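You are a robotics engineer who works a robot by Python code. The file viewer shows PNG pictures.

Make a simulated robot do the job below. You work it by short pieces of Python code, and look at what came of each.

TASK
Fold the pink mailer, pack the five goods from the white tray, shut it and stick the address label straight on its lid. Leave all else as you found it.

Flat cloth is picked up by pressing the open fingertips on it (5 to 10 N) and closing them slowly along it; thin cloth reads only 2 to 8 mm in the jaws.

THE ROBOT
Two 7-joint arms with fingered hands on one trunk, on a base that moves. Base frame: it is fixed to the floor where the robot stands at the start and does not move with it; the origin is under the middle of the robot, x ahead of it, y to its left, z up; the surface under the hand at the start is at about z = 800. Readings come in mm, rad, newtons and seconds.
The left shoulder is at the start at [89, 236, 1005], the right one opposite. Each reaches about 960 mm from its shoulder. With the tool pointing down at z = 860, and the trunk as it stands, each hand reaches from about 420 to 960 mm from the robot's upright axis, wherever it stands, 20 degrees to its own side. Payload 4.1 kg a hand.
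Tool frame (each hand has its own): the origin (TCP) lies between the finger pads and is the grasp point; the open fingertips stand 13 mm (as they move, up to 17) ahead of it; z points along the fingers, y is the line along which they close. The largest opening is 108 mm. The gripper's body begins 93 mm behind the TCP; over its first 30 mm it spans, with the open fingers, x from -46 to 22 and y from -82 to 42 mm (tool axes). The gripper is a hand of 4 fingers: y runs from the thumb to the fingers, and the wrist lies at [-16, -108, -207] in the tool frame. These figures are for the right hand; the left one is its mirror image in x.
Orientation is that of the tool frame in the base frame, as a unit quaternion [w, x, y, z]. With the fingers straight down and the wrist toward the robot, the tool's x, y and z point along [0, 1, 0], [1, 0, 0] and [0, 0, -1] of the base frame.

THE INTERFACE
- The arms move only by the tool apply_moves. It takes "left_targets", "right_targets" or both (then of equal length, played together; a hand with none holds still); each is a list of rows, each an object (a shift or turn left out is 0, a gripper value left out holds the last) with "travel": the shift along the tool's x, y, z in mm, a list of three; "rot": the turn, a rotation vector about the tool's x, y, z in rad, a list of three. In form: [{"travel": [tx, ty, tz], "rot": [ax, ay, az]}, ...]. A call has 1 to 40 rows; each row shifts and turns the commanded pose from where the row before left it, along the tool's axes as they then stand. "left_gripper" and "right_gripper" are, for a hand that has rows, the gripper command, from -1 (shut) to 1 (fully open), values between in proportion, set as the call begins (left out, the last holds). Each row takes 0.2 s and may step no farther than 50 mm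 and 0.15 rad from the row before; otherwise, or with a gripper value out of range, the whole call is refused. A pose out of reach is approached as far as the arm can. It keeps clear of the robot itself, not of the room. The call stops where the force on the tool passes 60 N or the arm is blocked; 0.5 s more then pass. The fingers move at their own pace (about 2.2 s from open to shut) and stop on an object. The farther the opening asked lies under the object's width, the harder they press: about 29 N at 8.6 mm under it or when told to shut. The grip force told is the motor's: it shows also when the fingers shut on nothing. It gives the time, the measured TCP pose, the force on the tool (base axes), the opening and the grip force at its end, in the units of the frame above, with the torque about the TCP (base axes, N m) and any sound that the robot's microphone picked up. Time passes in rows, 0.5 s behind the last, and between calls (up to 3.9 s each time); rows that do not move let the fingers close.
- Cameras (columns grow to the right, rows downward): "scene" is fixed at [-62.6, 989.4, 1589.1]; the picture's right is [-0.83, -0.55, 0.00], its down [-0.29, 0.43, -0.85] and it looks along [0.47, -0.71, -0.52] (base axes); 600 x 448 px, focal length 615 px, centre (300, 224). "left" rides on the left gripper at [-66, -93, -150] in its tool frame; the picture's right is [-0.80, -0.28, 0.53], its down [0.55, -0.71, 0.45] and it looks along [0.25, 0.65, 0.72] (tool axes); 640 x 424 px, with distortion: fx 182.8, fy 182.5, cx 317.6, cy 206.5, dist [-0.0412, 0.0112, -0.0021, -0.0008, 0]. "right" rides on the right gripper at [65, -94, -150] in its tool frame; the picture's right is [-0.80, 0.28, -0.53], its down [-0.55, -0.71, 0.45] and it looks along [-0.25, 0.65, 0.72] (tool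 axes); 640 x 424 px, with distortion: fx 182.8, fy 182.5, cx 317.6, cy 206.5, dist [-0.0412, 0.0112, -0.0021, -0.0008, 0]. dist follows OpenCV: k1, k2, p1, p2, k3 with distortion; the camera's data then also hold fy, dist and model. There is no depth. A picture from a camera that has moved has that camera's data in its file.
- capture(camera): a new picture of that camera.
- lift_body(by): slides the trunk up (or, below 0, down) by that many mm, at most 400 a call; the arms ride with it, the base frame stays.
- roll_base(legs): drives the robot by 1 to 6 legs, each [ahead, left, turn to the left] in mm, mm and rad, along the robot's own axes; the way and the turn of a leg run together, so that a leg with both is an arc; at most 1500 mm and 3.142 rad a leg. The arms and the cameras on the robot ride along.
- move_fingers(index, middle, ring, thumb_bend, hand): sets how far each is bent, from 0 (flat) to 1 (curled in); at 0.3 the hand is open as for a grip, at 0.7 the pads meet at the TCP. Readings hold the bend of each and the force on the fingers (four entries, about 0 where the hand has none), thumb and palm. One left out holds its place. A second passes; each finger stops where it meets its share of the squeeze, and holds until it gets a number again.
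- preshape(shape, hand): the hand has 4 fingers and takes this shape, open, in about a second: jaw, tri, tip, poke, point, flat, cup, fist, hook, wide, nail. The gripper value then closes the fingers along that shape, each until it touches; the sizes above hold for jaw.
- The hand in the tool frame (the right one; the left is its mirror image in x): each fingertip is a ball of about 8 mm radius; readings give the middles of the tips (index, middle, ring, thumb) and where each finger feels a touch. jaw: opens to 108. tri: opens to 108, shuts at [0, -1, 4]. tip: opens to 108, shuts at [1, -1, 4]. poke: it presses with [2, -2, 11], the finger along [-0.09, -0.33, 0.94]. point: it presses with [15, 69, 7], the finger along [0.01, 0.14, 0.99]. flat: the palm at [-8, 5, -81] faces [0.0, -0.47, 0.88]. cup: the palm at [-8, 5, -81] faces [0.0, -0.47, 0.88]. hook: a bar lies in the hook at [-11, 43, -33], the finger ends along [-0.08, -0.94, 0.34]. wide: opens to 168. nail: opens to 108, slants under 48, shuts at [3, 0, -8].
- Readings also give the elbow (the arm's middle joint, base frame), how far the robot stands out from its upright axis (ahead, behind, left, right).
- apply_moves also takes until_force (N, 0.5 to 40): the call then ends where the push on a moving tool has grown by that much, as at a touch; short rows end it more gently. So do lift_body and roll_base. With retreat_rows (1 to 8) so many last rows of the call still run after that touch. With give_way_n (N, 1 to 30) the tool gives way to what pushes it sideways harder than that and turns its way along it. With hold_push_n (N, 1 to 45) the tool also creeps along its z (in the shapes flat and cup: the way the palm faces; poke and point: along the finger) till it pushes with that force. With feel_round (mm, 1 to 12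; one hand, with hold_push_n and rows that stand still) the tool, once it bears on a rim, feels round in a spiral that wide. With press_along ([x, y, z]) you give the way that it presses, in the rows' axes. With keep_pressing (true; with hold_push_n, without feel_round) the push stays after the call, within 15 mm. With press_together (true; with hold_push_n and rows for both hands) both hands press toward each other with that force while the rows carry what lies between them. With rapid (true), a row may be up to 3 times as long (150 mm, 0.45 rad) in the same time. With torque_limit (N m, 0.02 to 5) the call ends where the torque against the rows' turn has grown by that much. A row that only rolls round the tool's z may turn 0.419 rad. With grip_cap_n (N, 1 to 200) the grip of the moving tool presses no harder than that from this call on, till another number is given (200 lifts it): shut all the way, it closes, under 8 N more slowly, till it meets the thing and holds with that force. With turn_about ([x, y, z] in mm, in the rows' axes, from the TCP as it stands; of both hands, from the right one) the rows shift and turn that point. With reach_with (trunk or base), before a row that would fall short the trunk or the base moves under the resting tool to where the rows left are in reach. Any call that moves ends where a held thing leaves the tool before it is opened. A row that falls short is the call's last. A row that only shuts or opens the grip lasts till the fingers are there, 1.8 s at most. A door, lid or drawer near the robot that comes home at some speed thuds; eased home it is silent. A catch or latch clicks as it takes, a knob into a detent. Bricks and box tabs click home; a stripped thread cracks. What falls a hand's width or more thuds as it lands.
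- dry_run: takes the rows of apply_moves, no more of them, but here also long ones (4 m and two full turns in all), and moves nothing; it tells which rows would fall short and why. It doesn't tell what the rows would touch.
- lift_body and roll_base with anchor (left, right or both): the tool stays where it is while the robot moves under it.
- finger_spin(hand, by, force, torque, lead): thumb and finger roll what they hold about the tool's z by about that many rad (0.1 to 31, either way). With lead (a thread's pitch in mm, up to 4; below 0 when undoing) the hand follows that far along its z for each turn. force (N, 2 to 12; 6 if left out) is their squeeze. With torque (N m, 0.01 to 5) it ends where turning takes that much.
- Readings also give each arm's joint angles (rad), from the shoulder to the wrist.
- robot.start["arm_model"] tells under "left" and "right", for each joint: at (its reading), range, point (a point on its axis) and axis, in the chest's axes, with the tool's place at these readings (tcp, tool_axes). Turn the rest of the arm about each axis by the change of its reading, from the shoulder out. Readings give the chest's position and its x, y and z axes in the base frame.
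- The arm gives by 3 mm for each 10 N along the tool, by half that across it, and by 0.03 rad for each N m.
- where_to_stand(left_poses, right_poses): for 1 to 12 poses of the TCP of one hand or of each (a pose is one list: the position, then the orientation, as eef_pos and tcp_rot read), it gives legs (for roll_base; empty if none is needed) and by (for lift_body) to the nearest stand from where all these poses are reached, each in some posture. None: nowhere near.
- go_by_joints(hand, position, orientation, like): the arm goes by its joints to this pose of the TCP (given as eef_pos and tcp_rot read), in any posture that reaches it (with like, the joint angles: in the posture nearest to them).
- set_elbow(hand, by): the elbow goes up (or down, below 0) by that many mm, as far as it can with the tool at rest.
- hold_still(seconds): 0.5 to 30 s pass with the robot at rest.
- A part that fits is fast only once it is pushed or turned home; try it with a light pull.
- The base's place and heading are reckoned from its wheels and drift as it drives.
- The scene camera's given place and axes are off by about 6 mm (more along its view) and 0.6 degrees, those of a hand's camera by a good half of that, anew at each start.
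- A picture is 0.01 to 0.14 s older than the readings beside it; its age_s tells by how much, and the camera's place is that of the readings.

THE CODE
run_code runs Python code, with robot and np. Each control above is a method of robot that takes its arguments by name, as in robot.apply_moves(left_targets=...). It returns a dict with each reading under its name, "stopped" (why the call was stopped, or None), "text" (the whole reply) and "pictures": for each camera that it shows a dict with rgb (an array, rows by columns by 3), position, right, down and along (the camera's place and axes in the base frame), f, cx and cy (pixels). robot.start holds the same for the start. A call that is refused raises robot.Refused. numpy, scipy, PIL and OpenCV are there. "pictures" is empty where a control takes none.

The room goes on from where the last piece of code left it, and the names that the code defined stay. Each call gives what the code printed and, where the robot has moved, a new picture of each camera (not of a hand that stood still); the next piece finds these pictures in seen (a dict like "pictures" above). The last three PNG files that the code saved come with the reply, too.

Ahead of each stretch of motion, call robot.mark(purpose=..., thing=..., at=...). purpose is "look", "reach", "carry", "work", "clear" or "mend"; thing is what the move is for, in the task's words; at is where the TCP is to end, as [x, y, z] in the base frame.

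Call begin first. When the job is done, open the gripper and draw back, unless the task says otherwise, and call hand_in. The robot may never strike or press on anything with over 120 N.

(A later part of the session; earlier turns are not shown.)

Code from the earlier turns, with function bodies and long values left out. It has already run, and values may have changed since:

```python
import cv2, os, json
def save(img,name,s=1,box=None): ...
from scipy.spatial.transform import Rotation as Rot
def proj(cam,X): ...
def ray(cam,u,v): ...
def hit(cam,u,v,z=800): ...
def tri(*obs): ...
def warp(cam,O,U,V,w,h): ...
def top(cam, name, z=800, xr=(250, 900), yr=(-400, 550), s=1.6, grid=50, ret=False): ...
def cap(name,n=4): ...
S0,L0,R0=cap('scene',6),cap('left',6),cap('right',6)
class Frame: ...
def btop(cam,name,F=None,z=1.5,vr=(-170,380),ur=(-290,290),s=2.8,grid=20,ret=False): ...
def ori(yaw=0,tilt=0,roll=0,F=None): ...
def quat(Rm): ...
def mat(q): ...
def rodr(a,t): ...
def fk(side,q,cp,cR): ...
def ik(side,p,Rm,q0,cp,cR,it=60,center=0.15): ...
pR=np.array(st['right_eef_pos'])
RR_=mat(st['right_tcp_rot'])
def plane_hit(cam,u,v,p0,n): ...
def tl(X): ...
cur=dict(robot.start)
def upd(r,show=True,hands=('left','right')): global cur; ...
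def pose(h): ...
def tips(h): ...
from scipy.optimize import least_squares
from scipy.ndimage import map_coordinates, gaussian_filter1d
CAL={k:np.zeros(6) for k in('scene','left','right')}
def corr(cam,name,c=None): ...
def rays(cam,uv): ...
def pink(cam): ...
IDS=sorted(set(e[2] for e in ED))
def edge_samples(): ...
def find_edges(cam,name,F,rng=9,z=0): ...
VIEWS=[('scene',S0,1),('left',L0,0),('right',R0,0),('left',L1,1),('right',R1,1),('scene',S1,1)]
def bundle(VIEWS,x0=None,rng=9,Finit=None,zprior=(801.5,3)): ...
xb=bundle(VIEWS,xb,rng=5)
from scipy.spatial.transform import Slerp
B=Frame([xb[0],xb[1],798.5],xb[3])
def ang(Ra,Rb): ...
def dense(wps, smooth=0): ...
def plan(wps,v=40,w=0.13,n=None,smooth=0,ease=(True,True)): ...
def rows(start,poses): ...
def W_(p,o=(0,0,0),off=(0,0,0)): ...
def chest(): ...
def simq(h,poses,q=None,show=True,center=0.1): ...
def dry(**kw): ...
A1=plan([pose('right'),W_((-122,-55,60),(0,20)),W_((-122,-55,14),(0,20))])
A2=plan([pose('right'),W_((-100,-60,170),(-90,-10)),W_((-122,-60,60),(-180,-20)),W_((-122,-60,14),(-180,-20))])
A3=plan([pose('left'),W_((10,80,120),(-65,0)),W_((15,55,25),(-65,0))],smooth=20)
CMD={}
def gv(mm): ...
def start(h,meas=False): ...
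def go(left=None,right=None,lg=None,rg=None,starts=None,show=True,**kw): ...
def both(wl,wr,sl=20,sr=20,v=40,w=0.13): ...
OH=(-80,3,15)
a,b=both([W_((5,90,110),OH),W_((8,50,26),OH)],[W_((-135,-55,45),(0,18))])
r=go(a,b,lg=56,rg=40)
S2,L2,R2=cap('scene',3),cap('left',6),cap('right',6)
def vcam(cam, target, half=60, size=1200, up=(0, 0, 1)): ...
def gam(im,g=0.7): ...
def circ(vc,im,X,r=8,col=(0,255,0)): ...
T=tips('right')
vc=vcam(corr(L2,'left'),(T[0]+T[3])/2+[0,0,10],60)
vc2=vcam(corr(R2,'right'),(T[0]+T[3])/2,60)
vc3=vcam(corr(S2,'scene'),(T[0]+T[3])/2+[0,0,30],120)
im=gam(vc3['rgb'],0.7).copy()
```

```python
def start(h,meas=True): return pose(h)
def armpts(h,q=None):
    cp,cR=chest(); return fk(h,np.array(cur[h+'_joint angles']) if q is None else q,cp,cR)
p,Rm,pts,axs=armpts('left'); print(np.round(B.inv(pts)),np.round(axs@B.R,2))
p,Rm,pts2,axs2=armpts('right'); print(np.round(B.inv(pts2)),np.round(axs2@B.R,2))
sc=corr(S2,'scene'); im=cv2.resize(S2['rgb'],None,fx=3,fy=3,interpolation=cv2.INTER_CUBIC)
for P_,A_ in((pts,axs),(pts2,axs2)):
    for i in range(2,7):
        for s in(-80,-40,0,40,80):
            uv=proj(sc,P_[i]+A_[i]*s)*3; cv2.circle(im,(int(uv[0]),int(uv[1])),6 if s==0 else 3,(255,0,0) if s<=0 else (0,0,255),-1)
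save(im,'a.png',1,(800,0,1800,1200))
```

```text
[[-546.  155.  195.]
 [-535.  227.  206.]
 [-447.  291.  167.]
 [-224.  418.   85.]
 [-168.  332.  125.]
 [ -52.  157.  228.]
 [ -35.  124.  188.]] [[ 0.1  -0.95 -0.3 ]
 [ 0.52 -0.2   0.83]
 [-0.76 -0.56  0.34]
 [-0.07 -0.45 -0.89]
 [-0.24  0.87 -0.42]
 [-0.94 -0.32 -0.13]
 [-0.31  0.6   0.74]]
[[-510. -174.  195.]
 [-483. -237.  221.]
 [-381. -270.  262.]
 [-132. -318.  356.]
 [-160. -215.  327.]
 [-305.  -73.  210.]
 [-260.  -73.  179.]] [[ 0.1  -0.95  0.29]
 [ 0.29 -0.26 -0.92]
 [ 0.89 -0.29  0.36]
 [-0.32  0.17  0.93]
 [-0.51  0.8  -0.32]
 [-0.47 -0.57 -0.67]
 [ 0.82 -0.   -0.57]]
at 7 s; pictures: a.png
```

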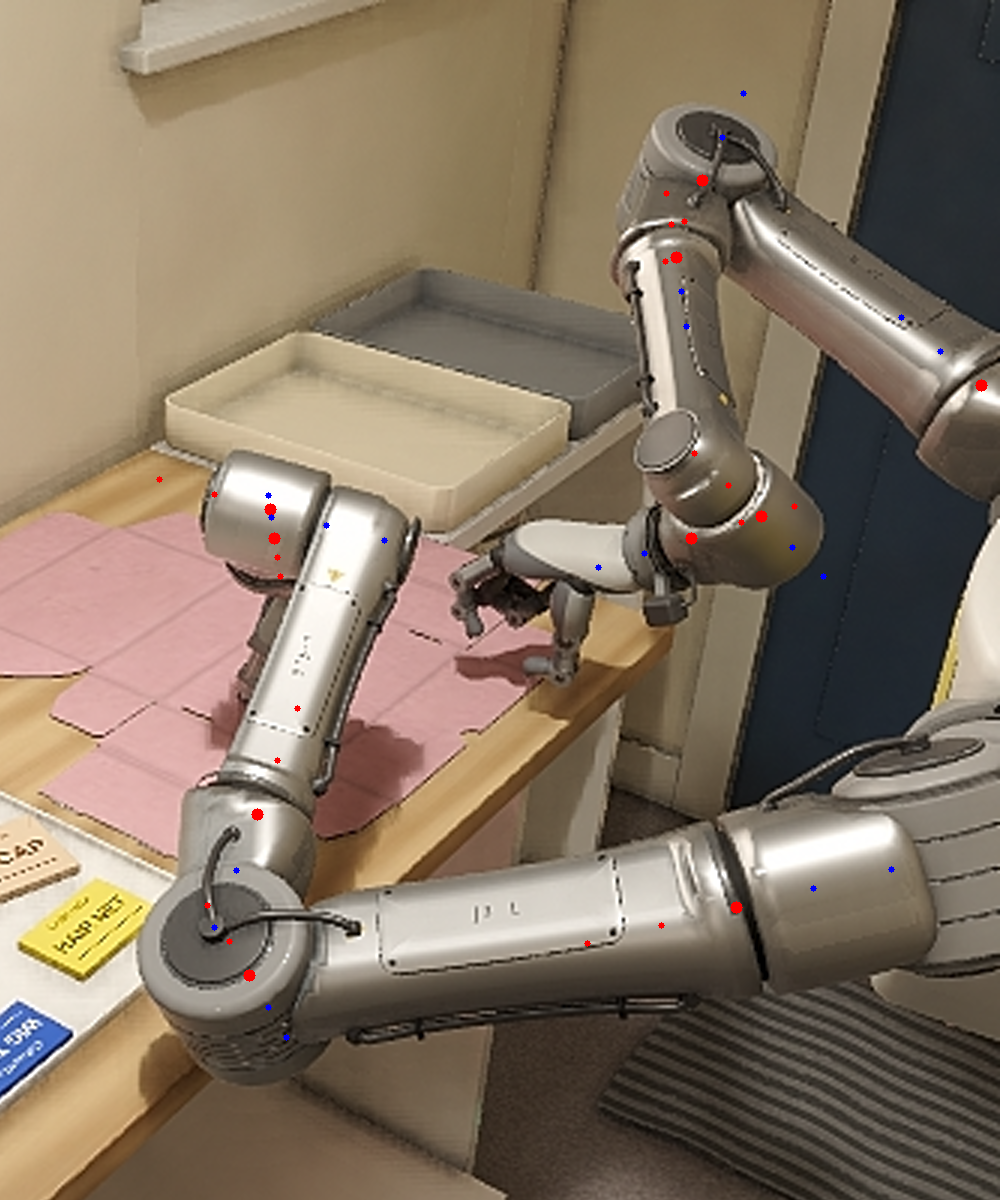

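```python
Z=np.array([0,0,1.])
def press(h,N,n=6,d=None,keep=True,**kw):
    p,Rm=pose(h); d=-Z if d is None else d
    return go(**{h:[(p,Rm)]*n},hold_push_n=N,press_along=[float(a) for a in Rm.T@d],keep_pressing=keep,**kw)
def shift(h,d,v=20,n=None,**kw):
    p,Rm=pose(h); d=B.R@np.array(d,float); n=n or max(1,int(np.ceil(np.linalg.norm(d)/v)))
    return go(**{h:[(p+d*(i+1)/n,Rm) for i in range(n)]},**kw)
print(np.round(B.inv(tips('left')),1))
robot.mark(purpose='work',thing='pink mailer',at=list(np.round(B.P(8,48,12))))
r=shift('left',(0,0,-20),v=5,until_force=4)
print(np.round(B.inv(tips('left')),1))
r=press('left',12,5); print(r['text'])
print(np.round(B.inv(tips('left')),1))
```

```text
[[ 7.8 11.2 23. ]
 [23.7 14.3 27.9]
 [39.4 17.7 36.6]
 [ 6.  83.5 24.1]]
t 8.6 stopped: stopped in row 4 (left hand): the force on the tool changed by as much as was asked; the commanded pose now lies on the row's line, as far along as the tool got | 
  left box [ 6.4 48.4 18.8] F [0.4 0.6 0. ] w 54.9 g 0.0 ff [0.0, 0.0, 0.1, 0.0, 0.2, 0.0]
   left rows 4 meas-aim [-1.3  0.7 11.1] deg 0.0
[[ 6.5 11.9 14.1]
 [22.4 14.9 19. ]
 [38.1 18.4 27.7]
 [ 5.  85.  15.4]]
t 9.9 stopped: None | 
  left box [ 6.6 48.7 18.4] F [-2.7  0.3 11.8] w 55.8 g 0.0 ff [5.8, 0.0, 0.0, 0.0, 6.4, 0.0]
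   left rows 5 meas-aim [ 0.2  0.3 -0.4] deg 0.32
time: 9.9
left_eef_pos: [502.9, -129.0, 816.9]
left_tcp_rot: [0.019, 0.991, 0.031, 0.132]
left_contact_force: [-2.7, 0.6, 11.8]
left_mean force: [-1.9, 0.51, 10.57]
left_still pressing with: 12
left_torque: [0.05, 0.11, 0.0]
left_gripper_width: 55.8
left_gripper_force: 0.0
left_shape: jaw
left_bend: [0.49, 0.49, 0.49, 0.49]
left_finger forces: [5.8, 0.0, 0.0, 0.0, 6.4, 0.0]
left_fingertips: [[-9.5, 34.4, 3.8], [9.7, 35.6, 4.2], [27.4, 35.1, -0.1], [3.8, -36.2, 3.3]]
left_touch: [[-12.9, 37.4, 12.7], -, -, [-0.2, -40.4, 12.3]]
left_joint angles: [1.038, 0.656, -0.763, 2.028, 1.223, -1.276, -0.213]
left_elbow: [309.1, 262.1, 880.8]
right_eef_pos: [350.9, -218.2, 844.2]
right_tcp_rot: [0.117, 0.734, 0.66, 0.105]
right_contact_force: [0.0, 0.5, 0.8]
right_mean force: [-0.18, -0.19, 0.19]
right_torque: [-0.04, 0.0, -0.02]
right_gripper_width: 39.3
right_gripper_force: 0.0
right_shape: nail
right_bend: [0.62, 0.93, 0.95, 0.29]
right_finger forces: [0.0, 0.1, 0.1, 0.0, 0.0, 0.0]
right_fingertips: [[0.4, 26.5, -8.2], [-8.7, -3.4, -50.9], [-27.4, -7.3, -60.2], [-1.4, -28.2, -9.0]]
right_joint angles: [1.831, 0.789, -1.485, 2.492, -2.192, 1.806, -0.963]
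right_elbow: [324.7, -478.5, 1152.1]
left joints allow a turn about the tool's z of: [3.142, -1.745]
trunk travel left (down, up): [-501.0, 439.0]
robot x, y, heading: [-107.7, -129.3, 0.0]
stands out: [647.0, 289.0, 470.0, 426.0]
chest position: [-103.0, -130.2, 994.0]
chest axes: [[1.0, 0.0016, -0.0027], [-0.0016, 1.0, -0.0002], [0.0027, 0.0002, 1.0]]
[[ 4.1 13.2 13.8]
 [22.6 15.3 18.5]
 [38.2 18.7 27.2]
 [ 5.2 85.1 14.5]]
at 10 s; pictures: scene, left
```

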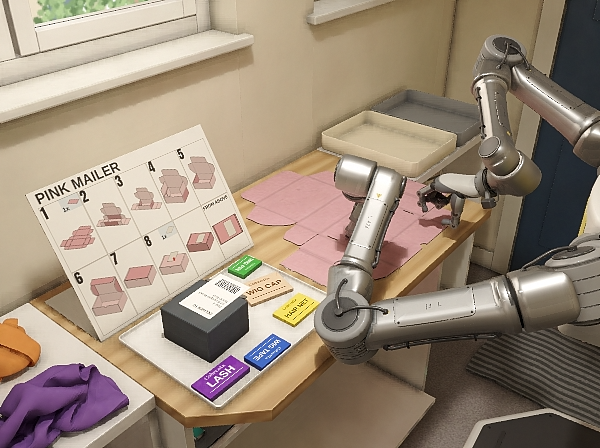

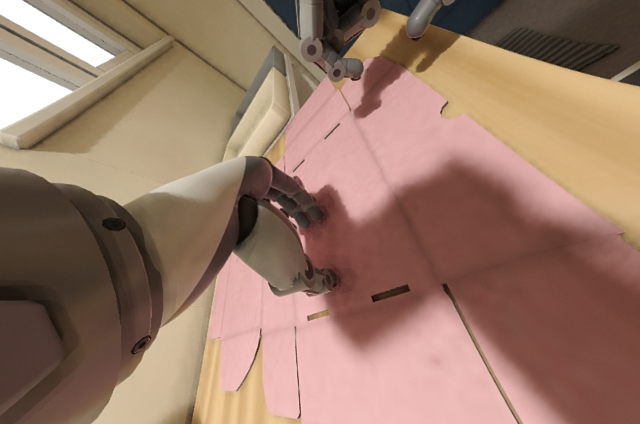

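```python
p,Rm=pose('left'); print([np.round(p+Rm@np.array(t),1) for t in ([-12.9,37.4,12.7],[-0.2,-40.4,12.3])])
L3=cap('left',4)
VIEWS+= [('left',L2,1),('right',R2,1),('scene',S2,1),('left',L3,1)]
B=Frame([xb[0],xb[1],802.3],xb[3])
def bundle(VIEWS,x0=None,rng=9,Finit=None,zprior=(802.3,0.3)):
    data=[]
    for j,(name,cam,ep) in enumerate(VIEWS):
        e=find_edges(cam,name,B,rng)
        if len(e)==0: data.append(None); continue
        data.append((rays(cam,np.array([a[0] for a in e])),np.array([a[1] for a in e]),np.array([a[2] for a in e]),np.array([a[3] for a in e]),np.array([a[4] for a in e])))
    def res(x,rep=False):
        out=[]; cal={'scene':x[4:10],'left':x[10:16],'right':x[16:22]}; od=x[22:25]; off=x[25:-1]; k=1+x[-1]/100
        for (name,cam,ep),dd in zip(VIEWS,data):
            if dd is None: continue
            d,p,n,i,sc=dd
            c=corr(cam,name,cal[name]); D=d@np.stack([c['right'],c['down'],c['along']])
            X=c['position']+D*((x[2]-c['position'][2])/D[:,2])[:,None]
            F=Frame([x[0]+od[0]*(ep==0),x[1]+od[1]*(ep==0),x[2]],x[3]+od[2]*(ep==0)); q=F.inv(X)[:,:2]
            e=(((q-p*k)*n).sum(1)-off[i])
            if rep: print(name,len(e),'rms mm',np.round(np.sqrt(np.mean(e**2)),2),'med',np.round(np.median(np.abs(e)),2))
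            out.append(e*np.minimum(sc,1.2)/0.8)
        out+= [x[4:7]/0.4,x[7:10]/4,x[10:13]/0.25,x[13:16]/2,x[16:19]/0.25,x[19:22]/2,od/np.array([3,3,0.3]),off/1.0,[x[-1]/2,(x[2]-zprior[0])/zprior[1]]]
        return np.concatenate(out)
    s=least_squares(res,x0,loss='soft_l1'); res(s.x,True); x=s.x
    CAL['scene'],CAL['left'],CAL['right']=x[4:10],x[10:16],x[16:22]
    print('blank',np.round(x[:4],2),'odo',np.round(x[22:25],2),'scale%',round(x[-1],2)); print({k:np.round(v,2).tolist() for k,v in CAL.items()}); print(dict(zip(IDS,np.round(x[25:-1],1).tolist())))
    return x
xb=np.r_[xb,0]; xb[2]=802.3
for rng in(8,5):
    xb=bundle(VIEWS,xb,rng=rng); B=Frame(xb[:3],xb[3])
btop(corr(L3,'left'),'a.png',z=0,vr=(-210,200),ur=(-200,220),s=3.5,grid=10); btop(corr(R2,'right'),'b.png',z=0,vr=(-210,200),ur=(-200,220),s=3.5,grid=10)
```

```text
[array([ 495.9, -167.5,  803. ]), array([503.7, -89.1, 803.1])]
scene 5 rms mm 2.41 med 1.61
left 45 rms mm 0.66 med 0.34
right 43 rms mm 0.82 med 0.61
left 47 rms mm 0.52 med 0.35
right 79 rms mm 0.56 med 0.22
scene 17 rms mm 2.23 med 0.69
left 46 rms mm 0.63 med 0.53
right 68 rms mm 0.81 med 0.24
scene 20 rms mm 1.32 med 0.58
left 50 rms mm 0.57 med 0.59
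blank [ 488.78 -175.41  801.85   -5.88] odo [1.2  0.07 0.26] scale% 0.05
{'scene': [-0.18, 0.3, 0.49, 0.23, 0.56, -2.47], 'left': [-0.22, 0.33, -0.47, -0.43, 0.24, -0.36], 'right': [-0.57, -0.63, -0.29, 3.29, -5.37, -2.05]}
{'de': 0.2, 'dt': -0.6, 'ee': 0.7, 'et': 0.2, 'et2': 0.6, 'fw': -0.0, 'ie': 0.1, 'is': 0.1, 'te': -0.5, 'ts': 0.4}
scene 3 rms mm 1.5 med 1.06
left 47 rms mm 0.58 med 0.29
right 47 rms mm 1.12 med 0.68
left 53 rms mm 0.5 med 0.36
right 82 rms mm 0.62 med 0.23
scene 14 rms mm 1.51 med 0.96
left 47 rms mm 0.65 med 0.51
right 70 rms mm 0.62 med 0.27
scene 19 rms mm 1.68 med 0.6
left 49 rms mm 0.59 med 0.6
blank [ 488.54 -175.68  801.72   -5.94] odo [0.67 0.23 0.2 ] scale% 0.08
{'scene': [-0.14, 0.21, 0.6, 1.99, 1.42, -4.97], 'left': [-0.18, 0.34, -0.41, -0.42, 0.16, -0.59], 'right': [-0.57, -0.68, -0.23, 3.78, -4.76, -2.0]}
{'de': 0.5, 'dt': -0.8, 'ee': 0.6, 'et': 0.3, 'et2': 0.8, 'fw': 0.1, 'ie': 0.0, 'is': 0.2, 'te': -0.6, 'ts': 0.4}
at 10 s; pictures: a.png, b.png
```

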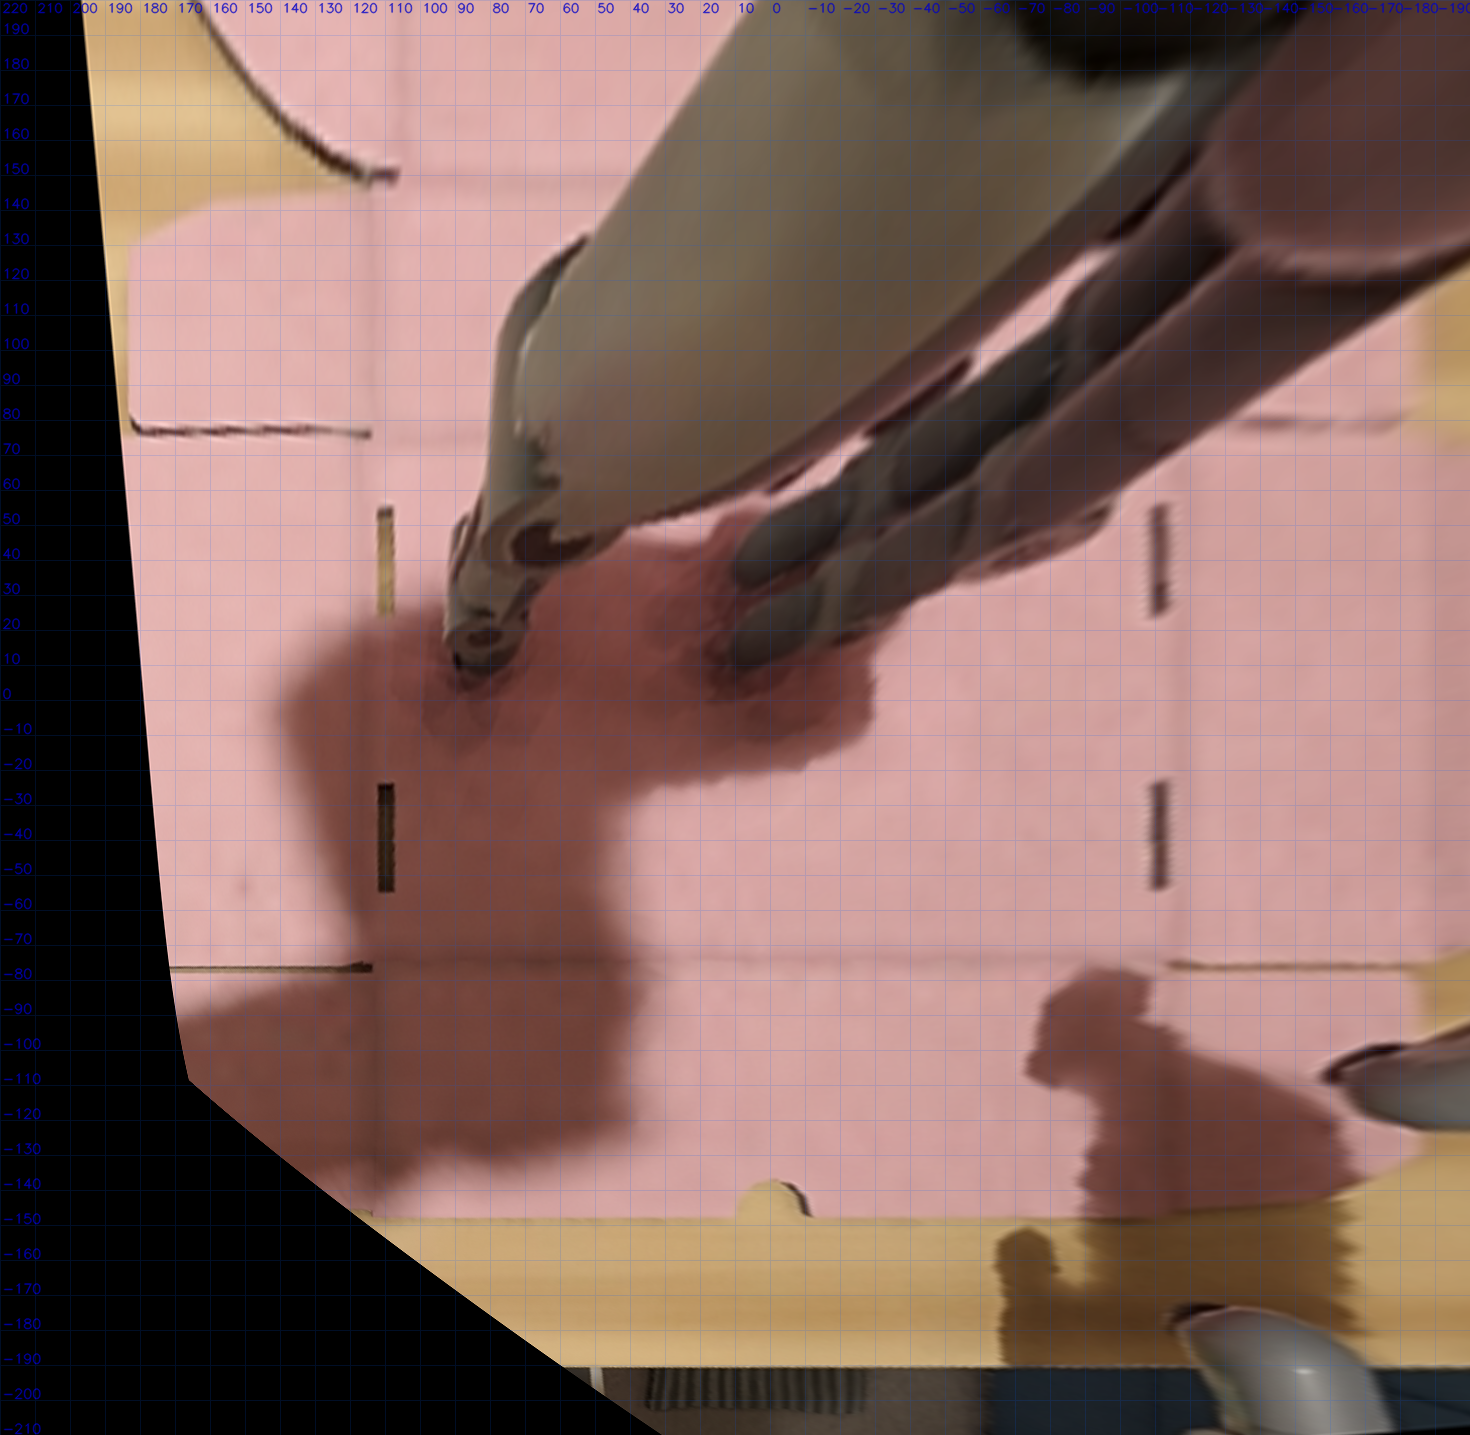

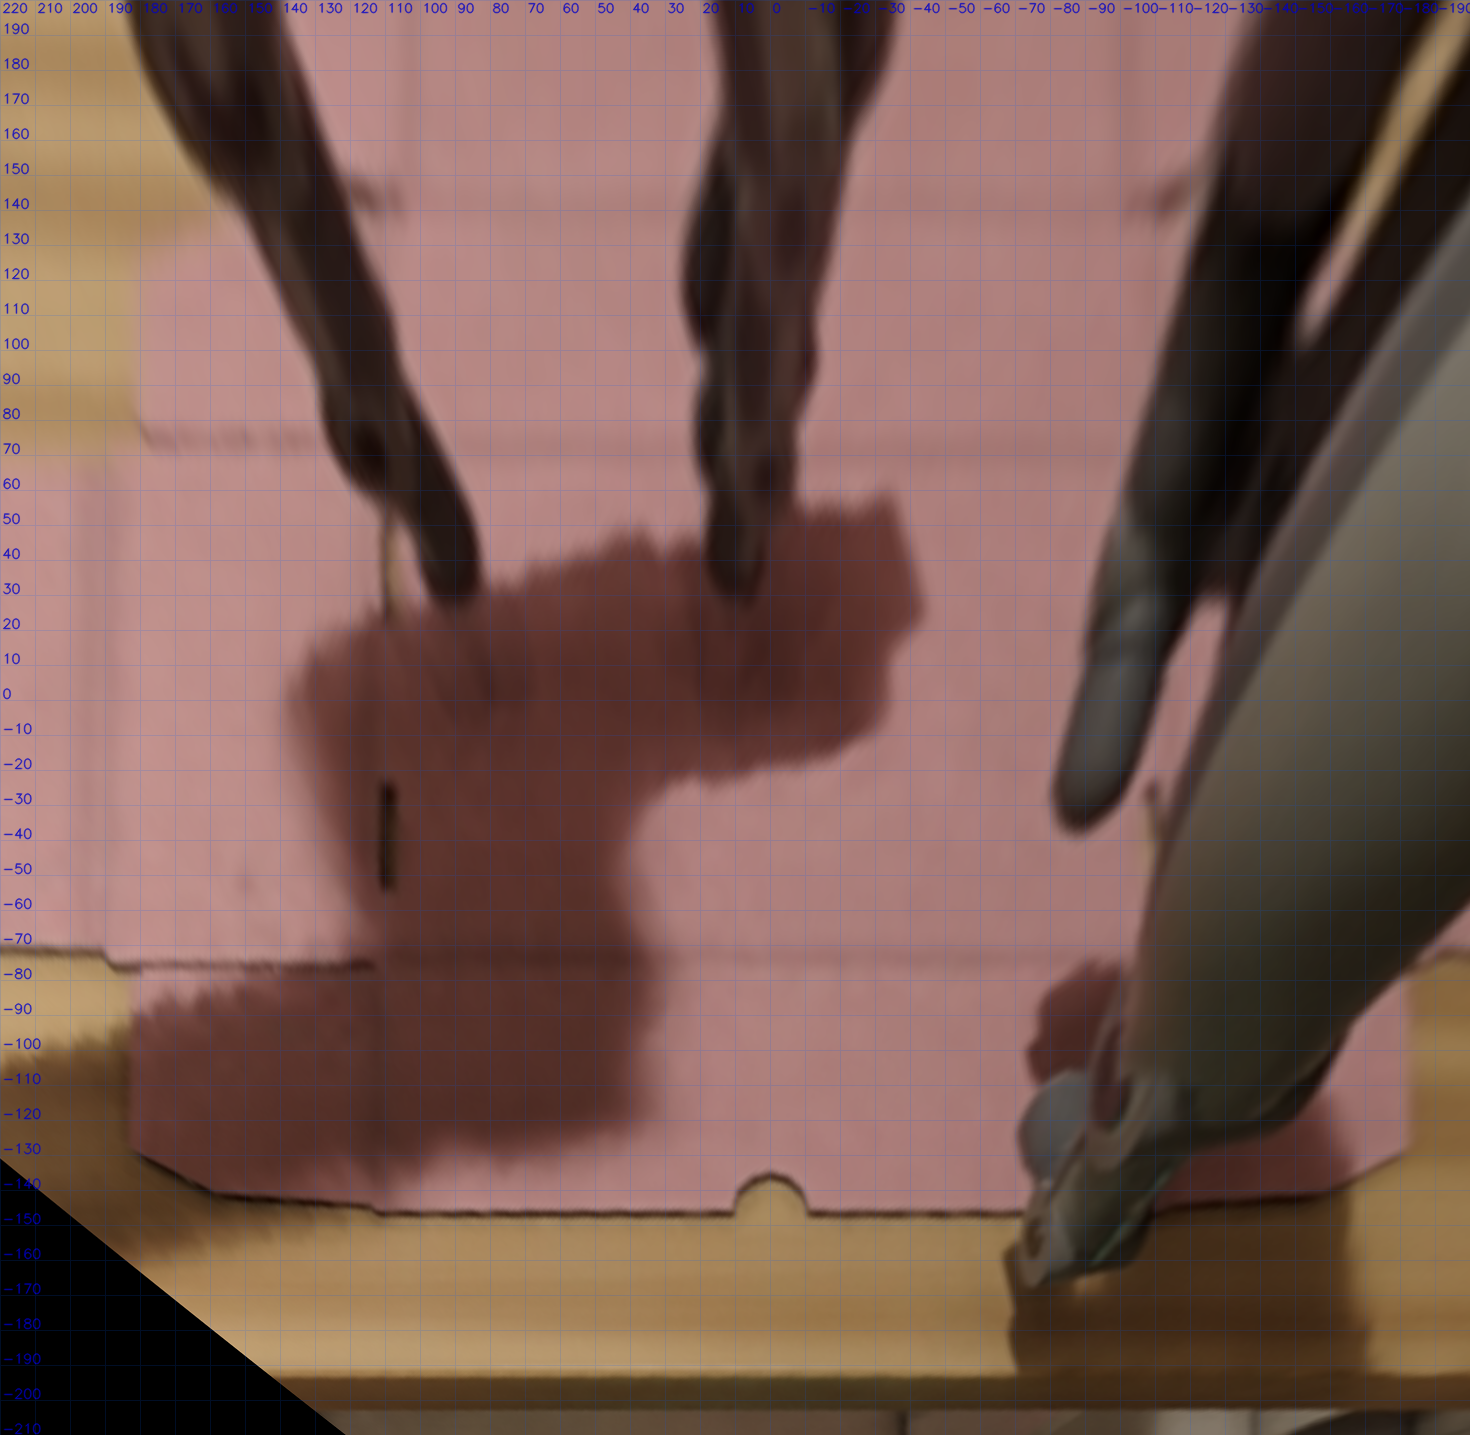

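```python
B=Frame([xb[0],xb[1],800.0],xb[3])
def st_(h):
    t=cur.get(h+'_touch'); p,Rm=pose(h)
    print('  tips',np.round(B.inv(tips(h))[[0,3]],1).tolist(),'touch',t,[np.round(B.inv(p+Rm@np.array(a)),1).tolist() for a in (t or []) if isinstance(a,(list,tuple,np.ndarray))], 'mean',np.round(np.array(cur.get(h+'_mean force',[0,0,0]))@B.R,2))
_upd=upd
def upd(r,show=True,hands=('left','right')):
    for h in('left','right'):
        for k in('_touch','_mean force'): cur.pop(h+k,None)
    _upd(r,show,hands)
    if show:
        for h in hands: st_(h)
    return r
st_('right')
th=B.inv(tips('right')[3])
robot.mark(purpose='reach',thing='front wall of the mailer',at=list(np.round(B.P(-134,-57,11))))
p,Rm=pose('right'); d=B.R@np.array([-164-th[0],0,0])
ps=[(p+d*min(1,(i+1)/3)-Z*5*(i+1),Rm) for i in range(5)]+[(p+d-Z*(25+2*(i+1)),Rm) for i in range(7)]
r=go(right=ps,until_force=2.5)
```

```text
tips [[-109.9, -56.2, 60.2], [-162.1, -57.8, 44.0]] touch None [] mean [-0.16 -0.21  0.19]
t 12.9 stopped: stopped in row 12 (right hand): the force on the tool changed by as much as was asked; the commanded pose now lies on the row's line, as far along as the tool got | 
  right box [-133.9  -56.6    8.2] F [ 0.5 -0.2  0.8] w 39.3 g 0.0 ff [0.1, 0.0, 0.1, 0.0, 0.4, 0.0]
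  tips [[-111.3, -56.2, 24.2], [-163.5, -57.9, 8.0]] touch [None, None, None, [2.5, -33.6, -1.6]] [[-166.3, -54.0, -0.7]] mean [0. 0. 0.]
   right rows 12 meas-aim [ 0.5 -0.   3. ] deg 0.0
at 13 s; pictures: scene, right
```

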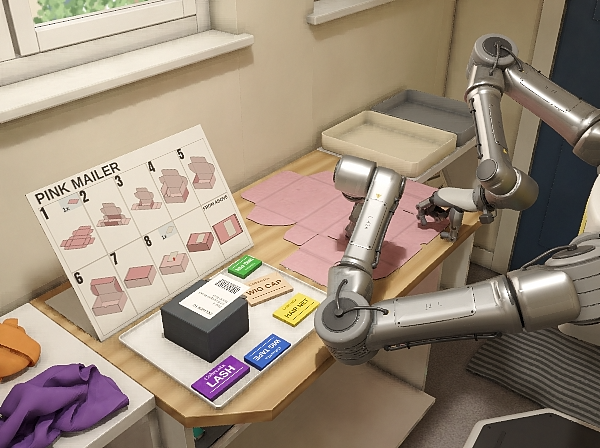

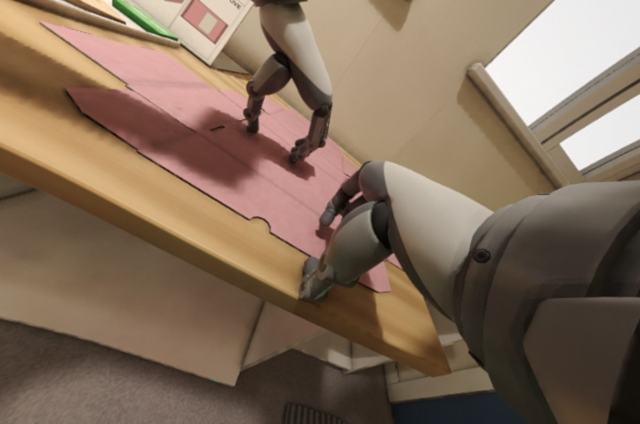

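```python
L4=cap('left',8)
T=tips('right')
vc=vcam(corr(L4,'left'),T[3],25); im=gam(vc['rgb'],0.8).copy(); circ(vc,im,T[3]); circ(vc,im,B.P(-166.3,-54,-0.7),0.5,(255,0,0))
for u_ in range(-80,-30,5): circ(vc,im,B.P(-147,u_,2),0.2,(0,0,255))
save(im,'a.png')
vc=vcam(corr(L4,'left'),T[0],25); im=gam(vc['rgb'],0.6).copy(); circ(vc,im,T[0]); save(im,'b.png')
p,Rm=pose('right'); print('left cam in right tool frame',np.round((vc['position']-p)@Rm))
vc=vcam(R0,pR+RR_@np.array([-6.8,-60.5,1.8]),22); save(gam(vc['rgb']),'c.png')
```

```text
left cam in right tool frame [ 187.   66. -118.]
at 13 s; pictures: a.png, b.png, c.png
```

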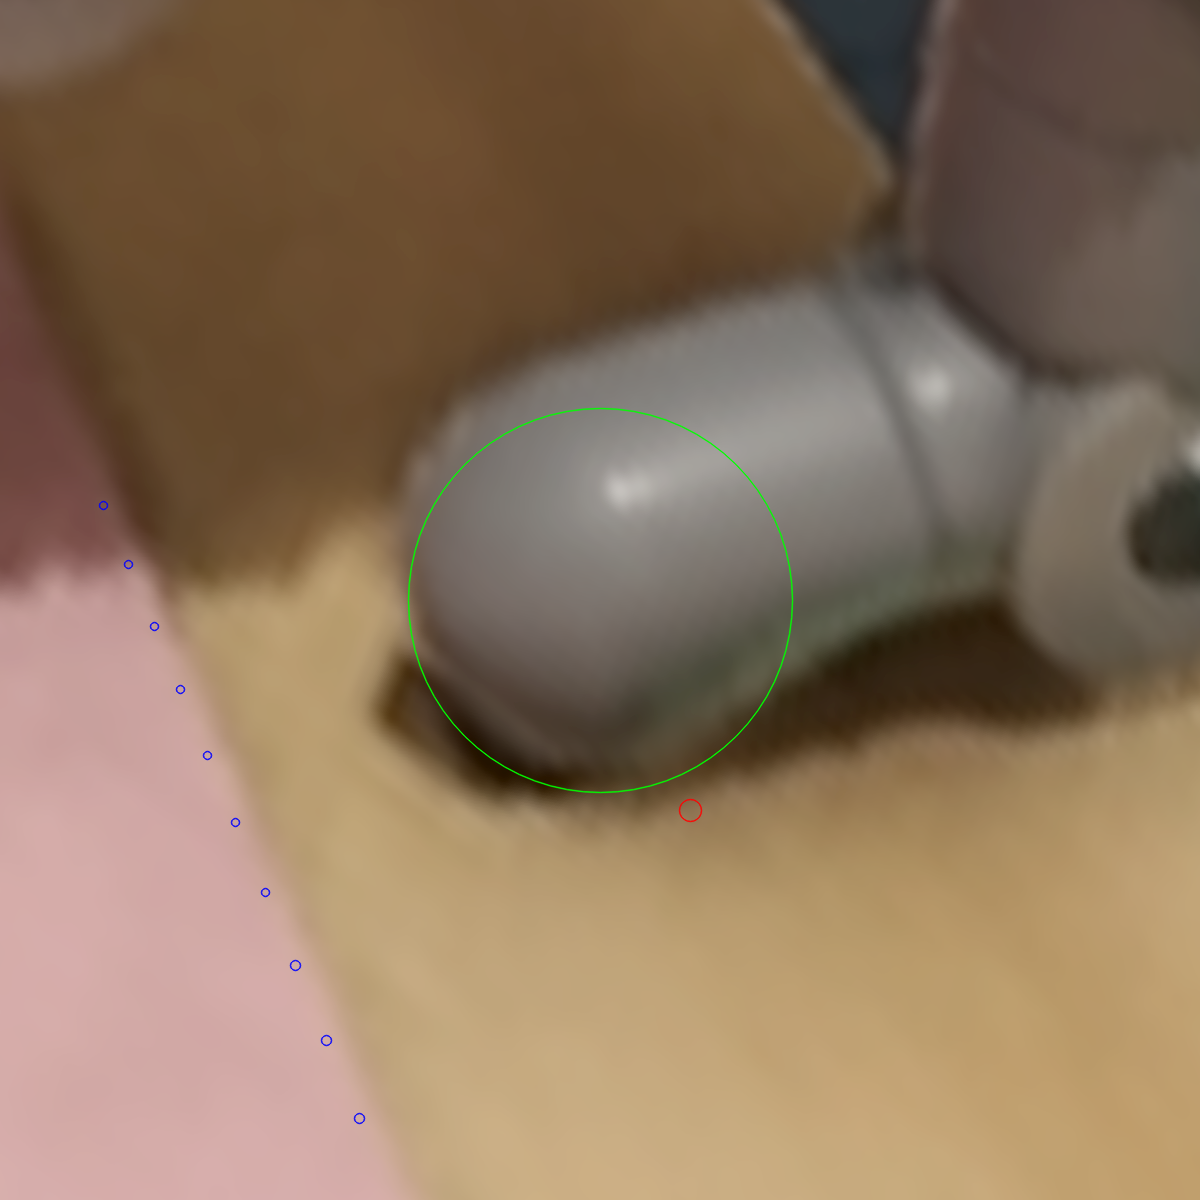

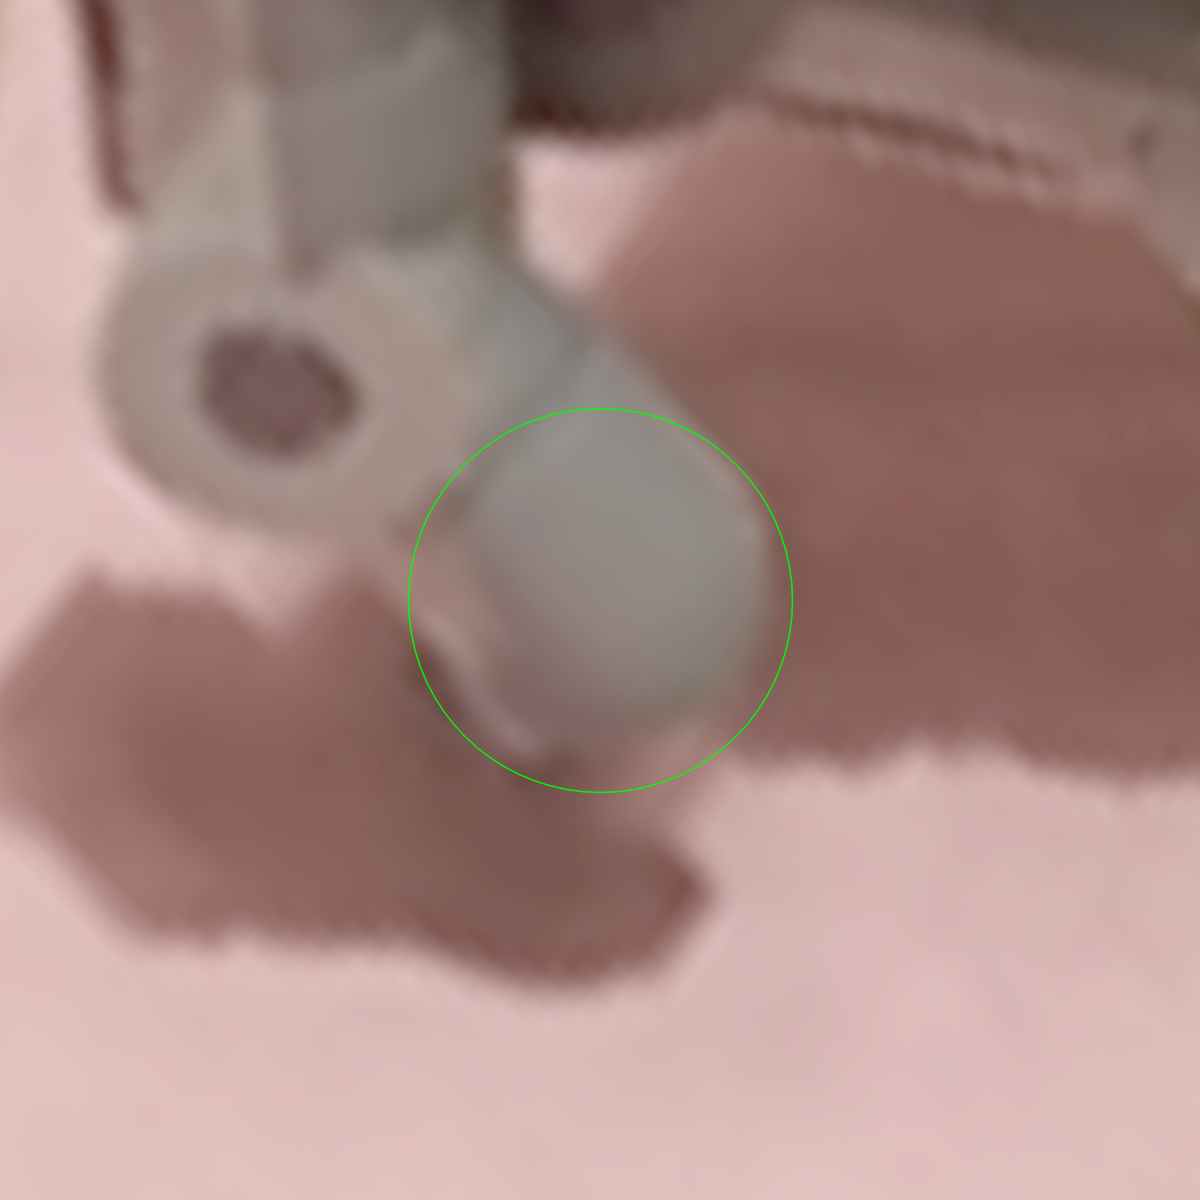

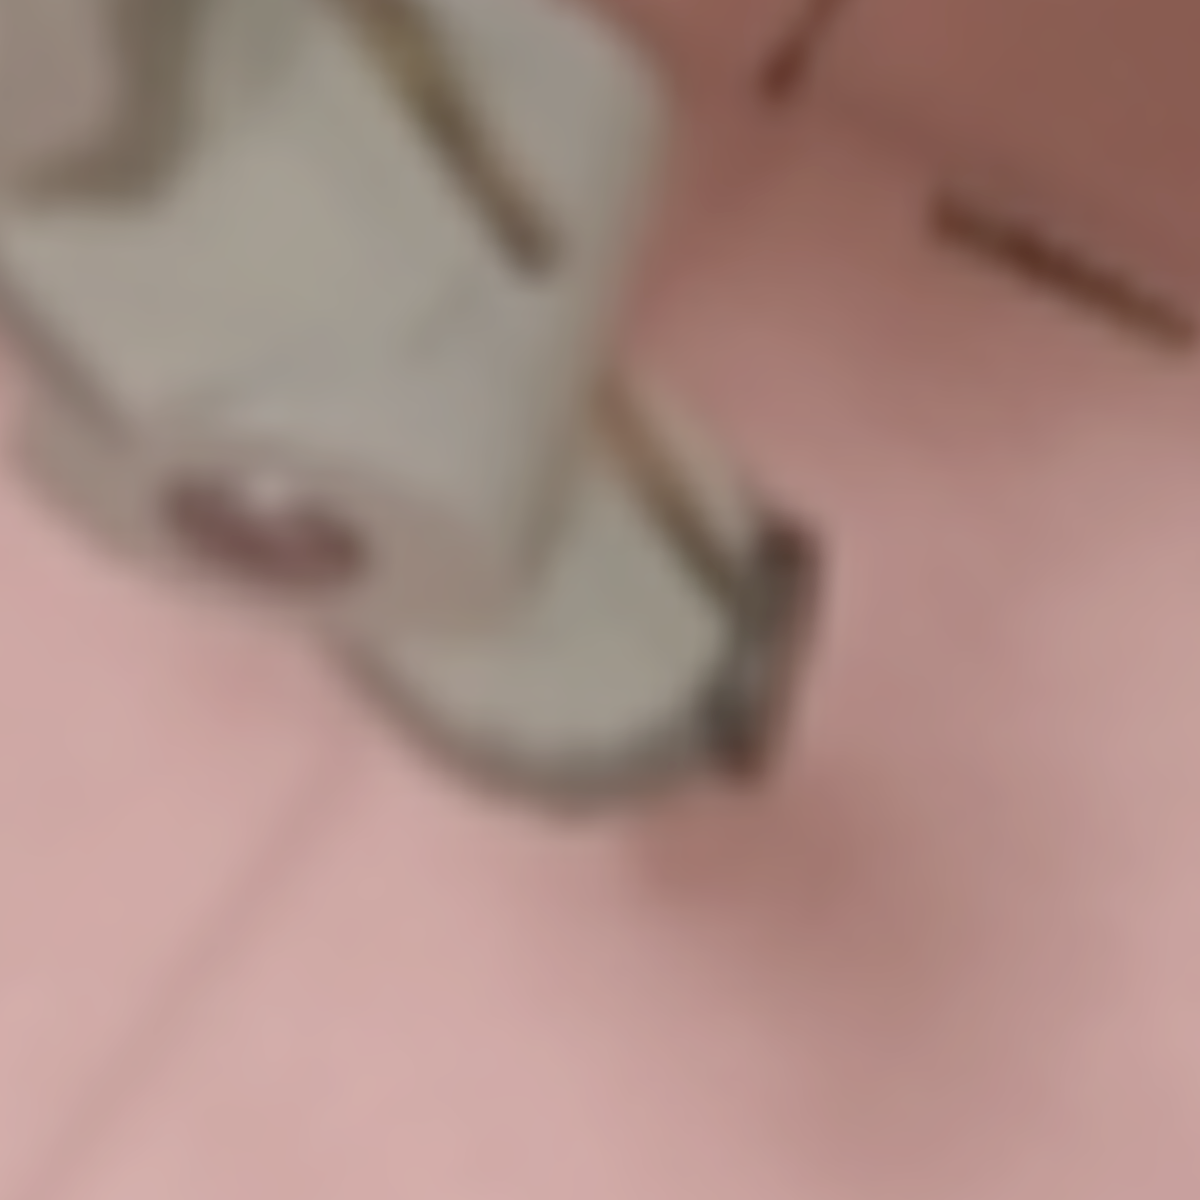

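```python
def tipoff(h,i): return np.array(cur[h+'_fingertips'][i],float)
def along(h,d): return [float(a) for a in pose(h)[1].T@d]
off=tipoff('right',3); c=B.inv(tips('right')[3])
ps=plan([pose('right'),W_(c+[1,0,0.5],(0,12,1),off),W_(c+[2,0,1],(0,6,2),off)],n=5)
robot.mark(purpose='work',thing='front wall of the mailer',at=list(np.round(ps[-1][0])))
r=go(right=ps+[ps[-1]]*3,hold_push_n=2.5,press_along=along('right',-Z))
print(cur['right_fingertips'],cur['left_contact_force'])
```

```text
t 15.0 stopped: None | 
  right box [-135.1  -56.8    1.8] F [-1.9  1.   2.4] w 39.6 g 0.1 ff [0.1, 0.1, 0.0, 0.0, 2.9, 0.1]
  tips [[-109.6, -56.8, 12.8], [-164.1, -58.3, 7.7]] touch [None, None, None, [3.6, -24.6, -0.4]] [[-159.6, -53.1, -0.3]] mean [-0.43 -0.01  1.65]
   right rows 8 meas-aim [-2.6 -0.5 -1.2] deg 0.16
[[0.4, 26.5, -8.2], [-8.7, -3.4, -50.9], [-27.4, -7.3, -60.2], [-1.4, -28.2, -9.0]] [-0.7, -0.2, 11.6]
at 15 s; pictures: scene, right
```

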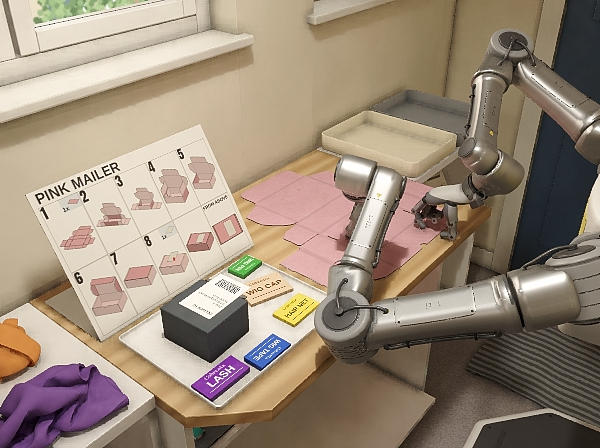

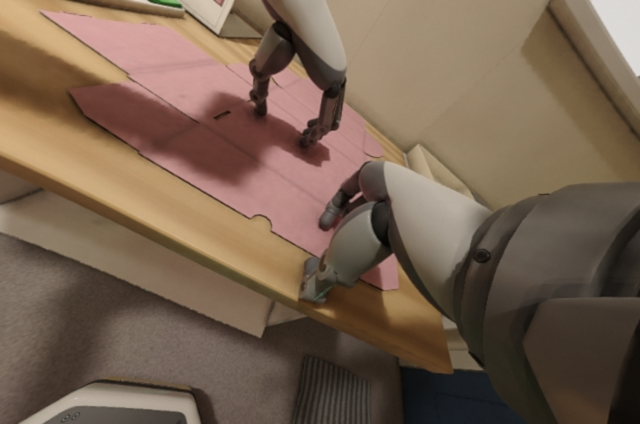

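```python
r=shift('right',(15,0,0),v=1.5,until_force=5)
print(cur['right_fingertips'],cur['left_contact_force'])
L5=cap('left',6); T=tips('right')
vc=vcam(corr(L5,'left'),T[3],30); im=gam(vc['rgb'],0.8).copy(); circ(vc,im,T[3]); save(im,'a.png')
```

```text
t 18.0 stopped: stopped in row 11 (right hand): the force on the tool changed by as much as was asked; the commanded pose now lies on the row's line, as far along as the tool got | 
  right box [-122.2  -58.     3.8] F [-4.2 -1.3  2.9] w 40.3 g 0.0 ff [0.0, 0.1, 0.0, 0.1, 4.5, 0.0]
  tips [[-96.7, -58.0, 14.7], [-153.7, -59.0, 9.4]] touch [None, None, None, [-4.1, -24.4, 0.5]] [[-146.4, -61.9, 0.6]] mean [0. 0. 0.]
   right rows 11 meas-aim [-2.1 -1.2  2. ] deg 0.11
[[0.4, 26.5, -8.2], [-8.7, -3.4, -50.9], [-27.4, -7.3, -60.2], [-0.9, -30.7, -8.9]] [0.0, 1.0, 12.3]
at 18 s; pictures: scene, right, a.png
```

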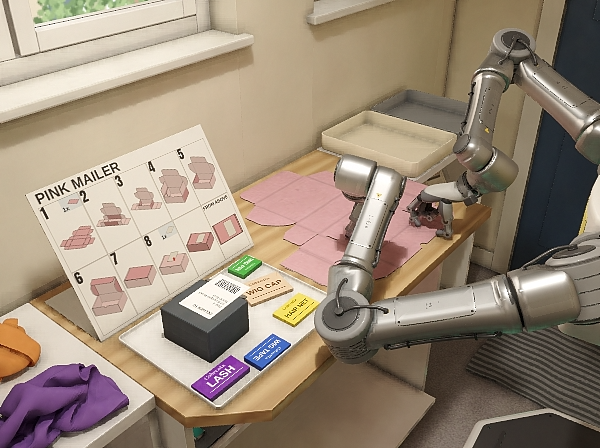

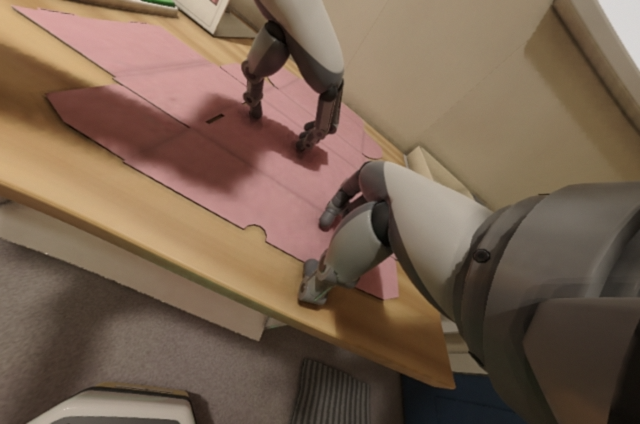

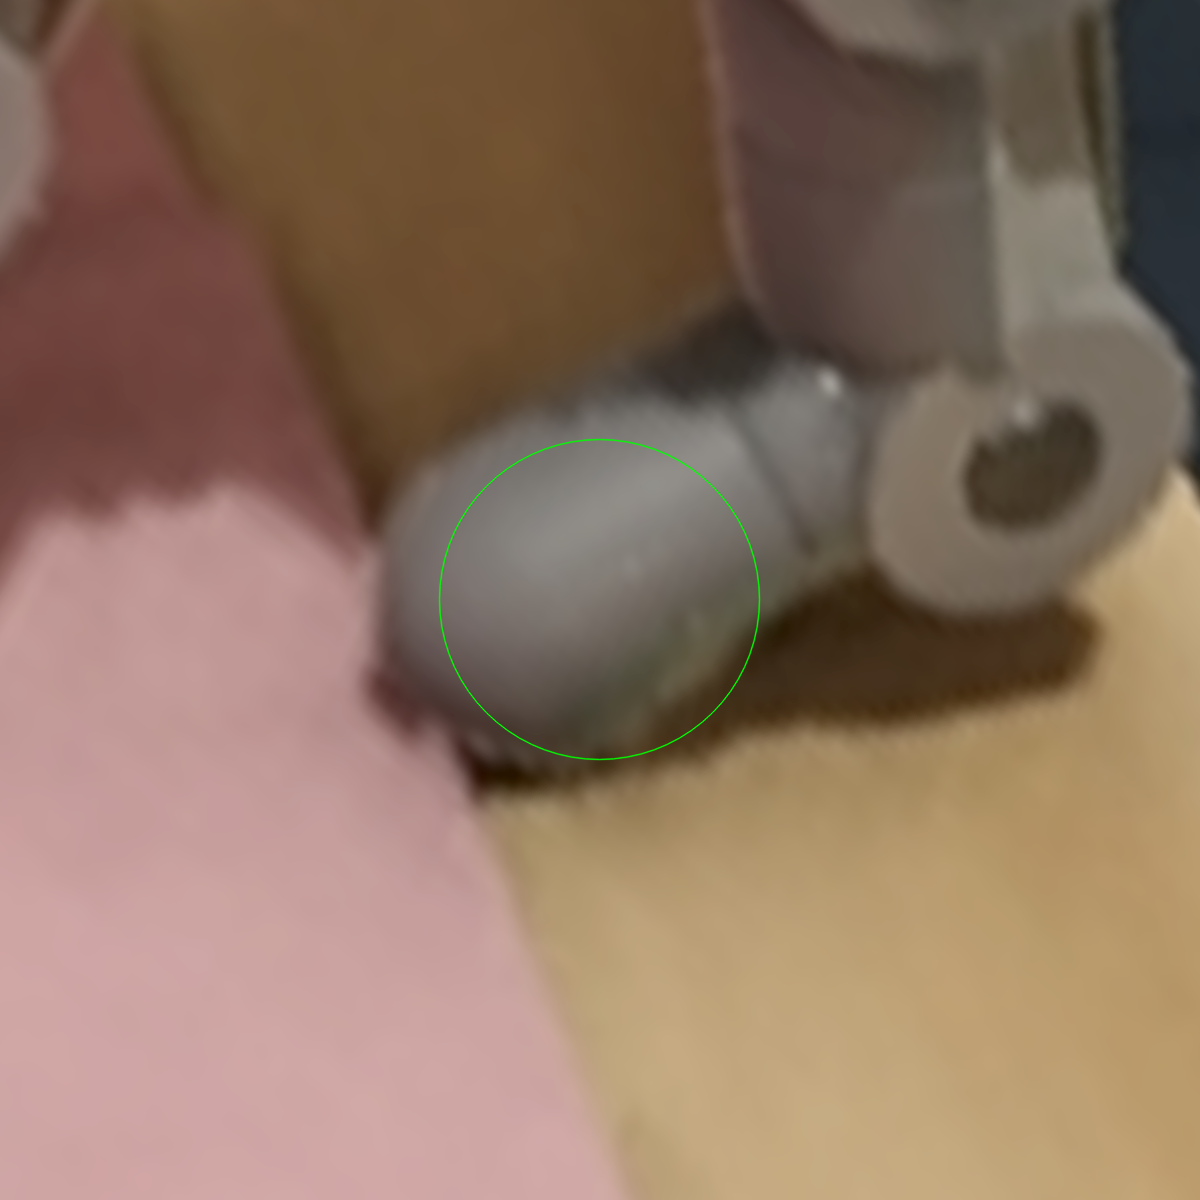

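```python
def arc(start,pt,axis,degs,co=1.0,ref=None,inw=0):
    # turn pose about the line (pt,axis) given in box frame; co: share of the turn the hand's attitude takes, about ref (base point)
    p,Rm=start; c=B.P(pt); a=B.R@np.array(axis,float); out=[]; ref=p if ref is None else ref
    for d in degs:
        Q=Rot.from_rotvec(a*np.radians(d)).as_matrix(); Q2=Rot.from_rotvec(a*np.radians(d*co)).as_matrix()
        x=Q@(ref-c); rad=x-a*(x@a); x=x-rad/np.linalg.norm(rad)*inw*d/degs[-1]
        out.append((c+x+Q2@(p-ref),Q2@Rm))
    return out
ps=arc(pose('right'),(-74,0,1.2),(0,1,0),[1.5,4,7.5,11.5,15.5,18.5,20],inw=0.5)
print(B.inv(ps[-1][0]))
robot.mark(purpose='work',thing='front wall of the mailer',at=list(np.round(ps[-1][0])))
r=go(right=ps)
print(cur['right_fingertips'],cur['left_contact_force'])
L5=cap('left',4); T=tips('right')
vc=vcam(corr(L5,'left'),T[3],60); im=gam(vc['rgb'],0.8).copy(); circ(vc,im,T[3]); save(im,'a.png')
```

```text
[-117.94340826  -57.96635932   19.93229422]
t 20.0 stopped: None | 
  right box [-115.9  -57.    18.5] F [-0.6 -0.6 -0.2] w 39.2 g 0.0 ff [0.1, 0.1, 0.1, 0.0, 0.2, 0.0]
  tips [[-88.2, -57.0, 20.2], [-141.1, -58.4, 34.1]] touch None [] mean [0. 0. 0.]
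   right rows 7 meas-aim [ 2.1  1.  -1.4] deg 0.34
[[0.4, 26.5, -8.2], [-8.7, -3.4, -50.9], [-27.4, -7.3, -60.2], [-1.3, -28.2, -9.2]] [2.3, 0.7, 12.9]
at 20 s; pictures: scene, right, a.png
```

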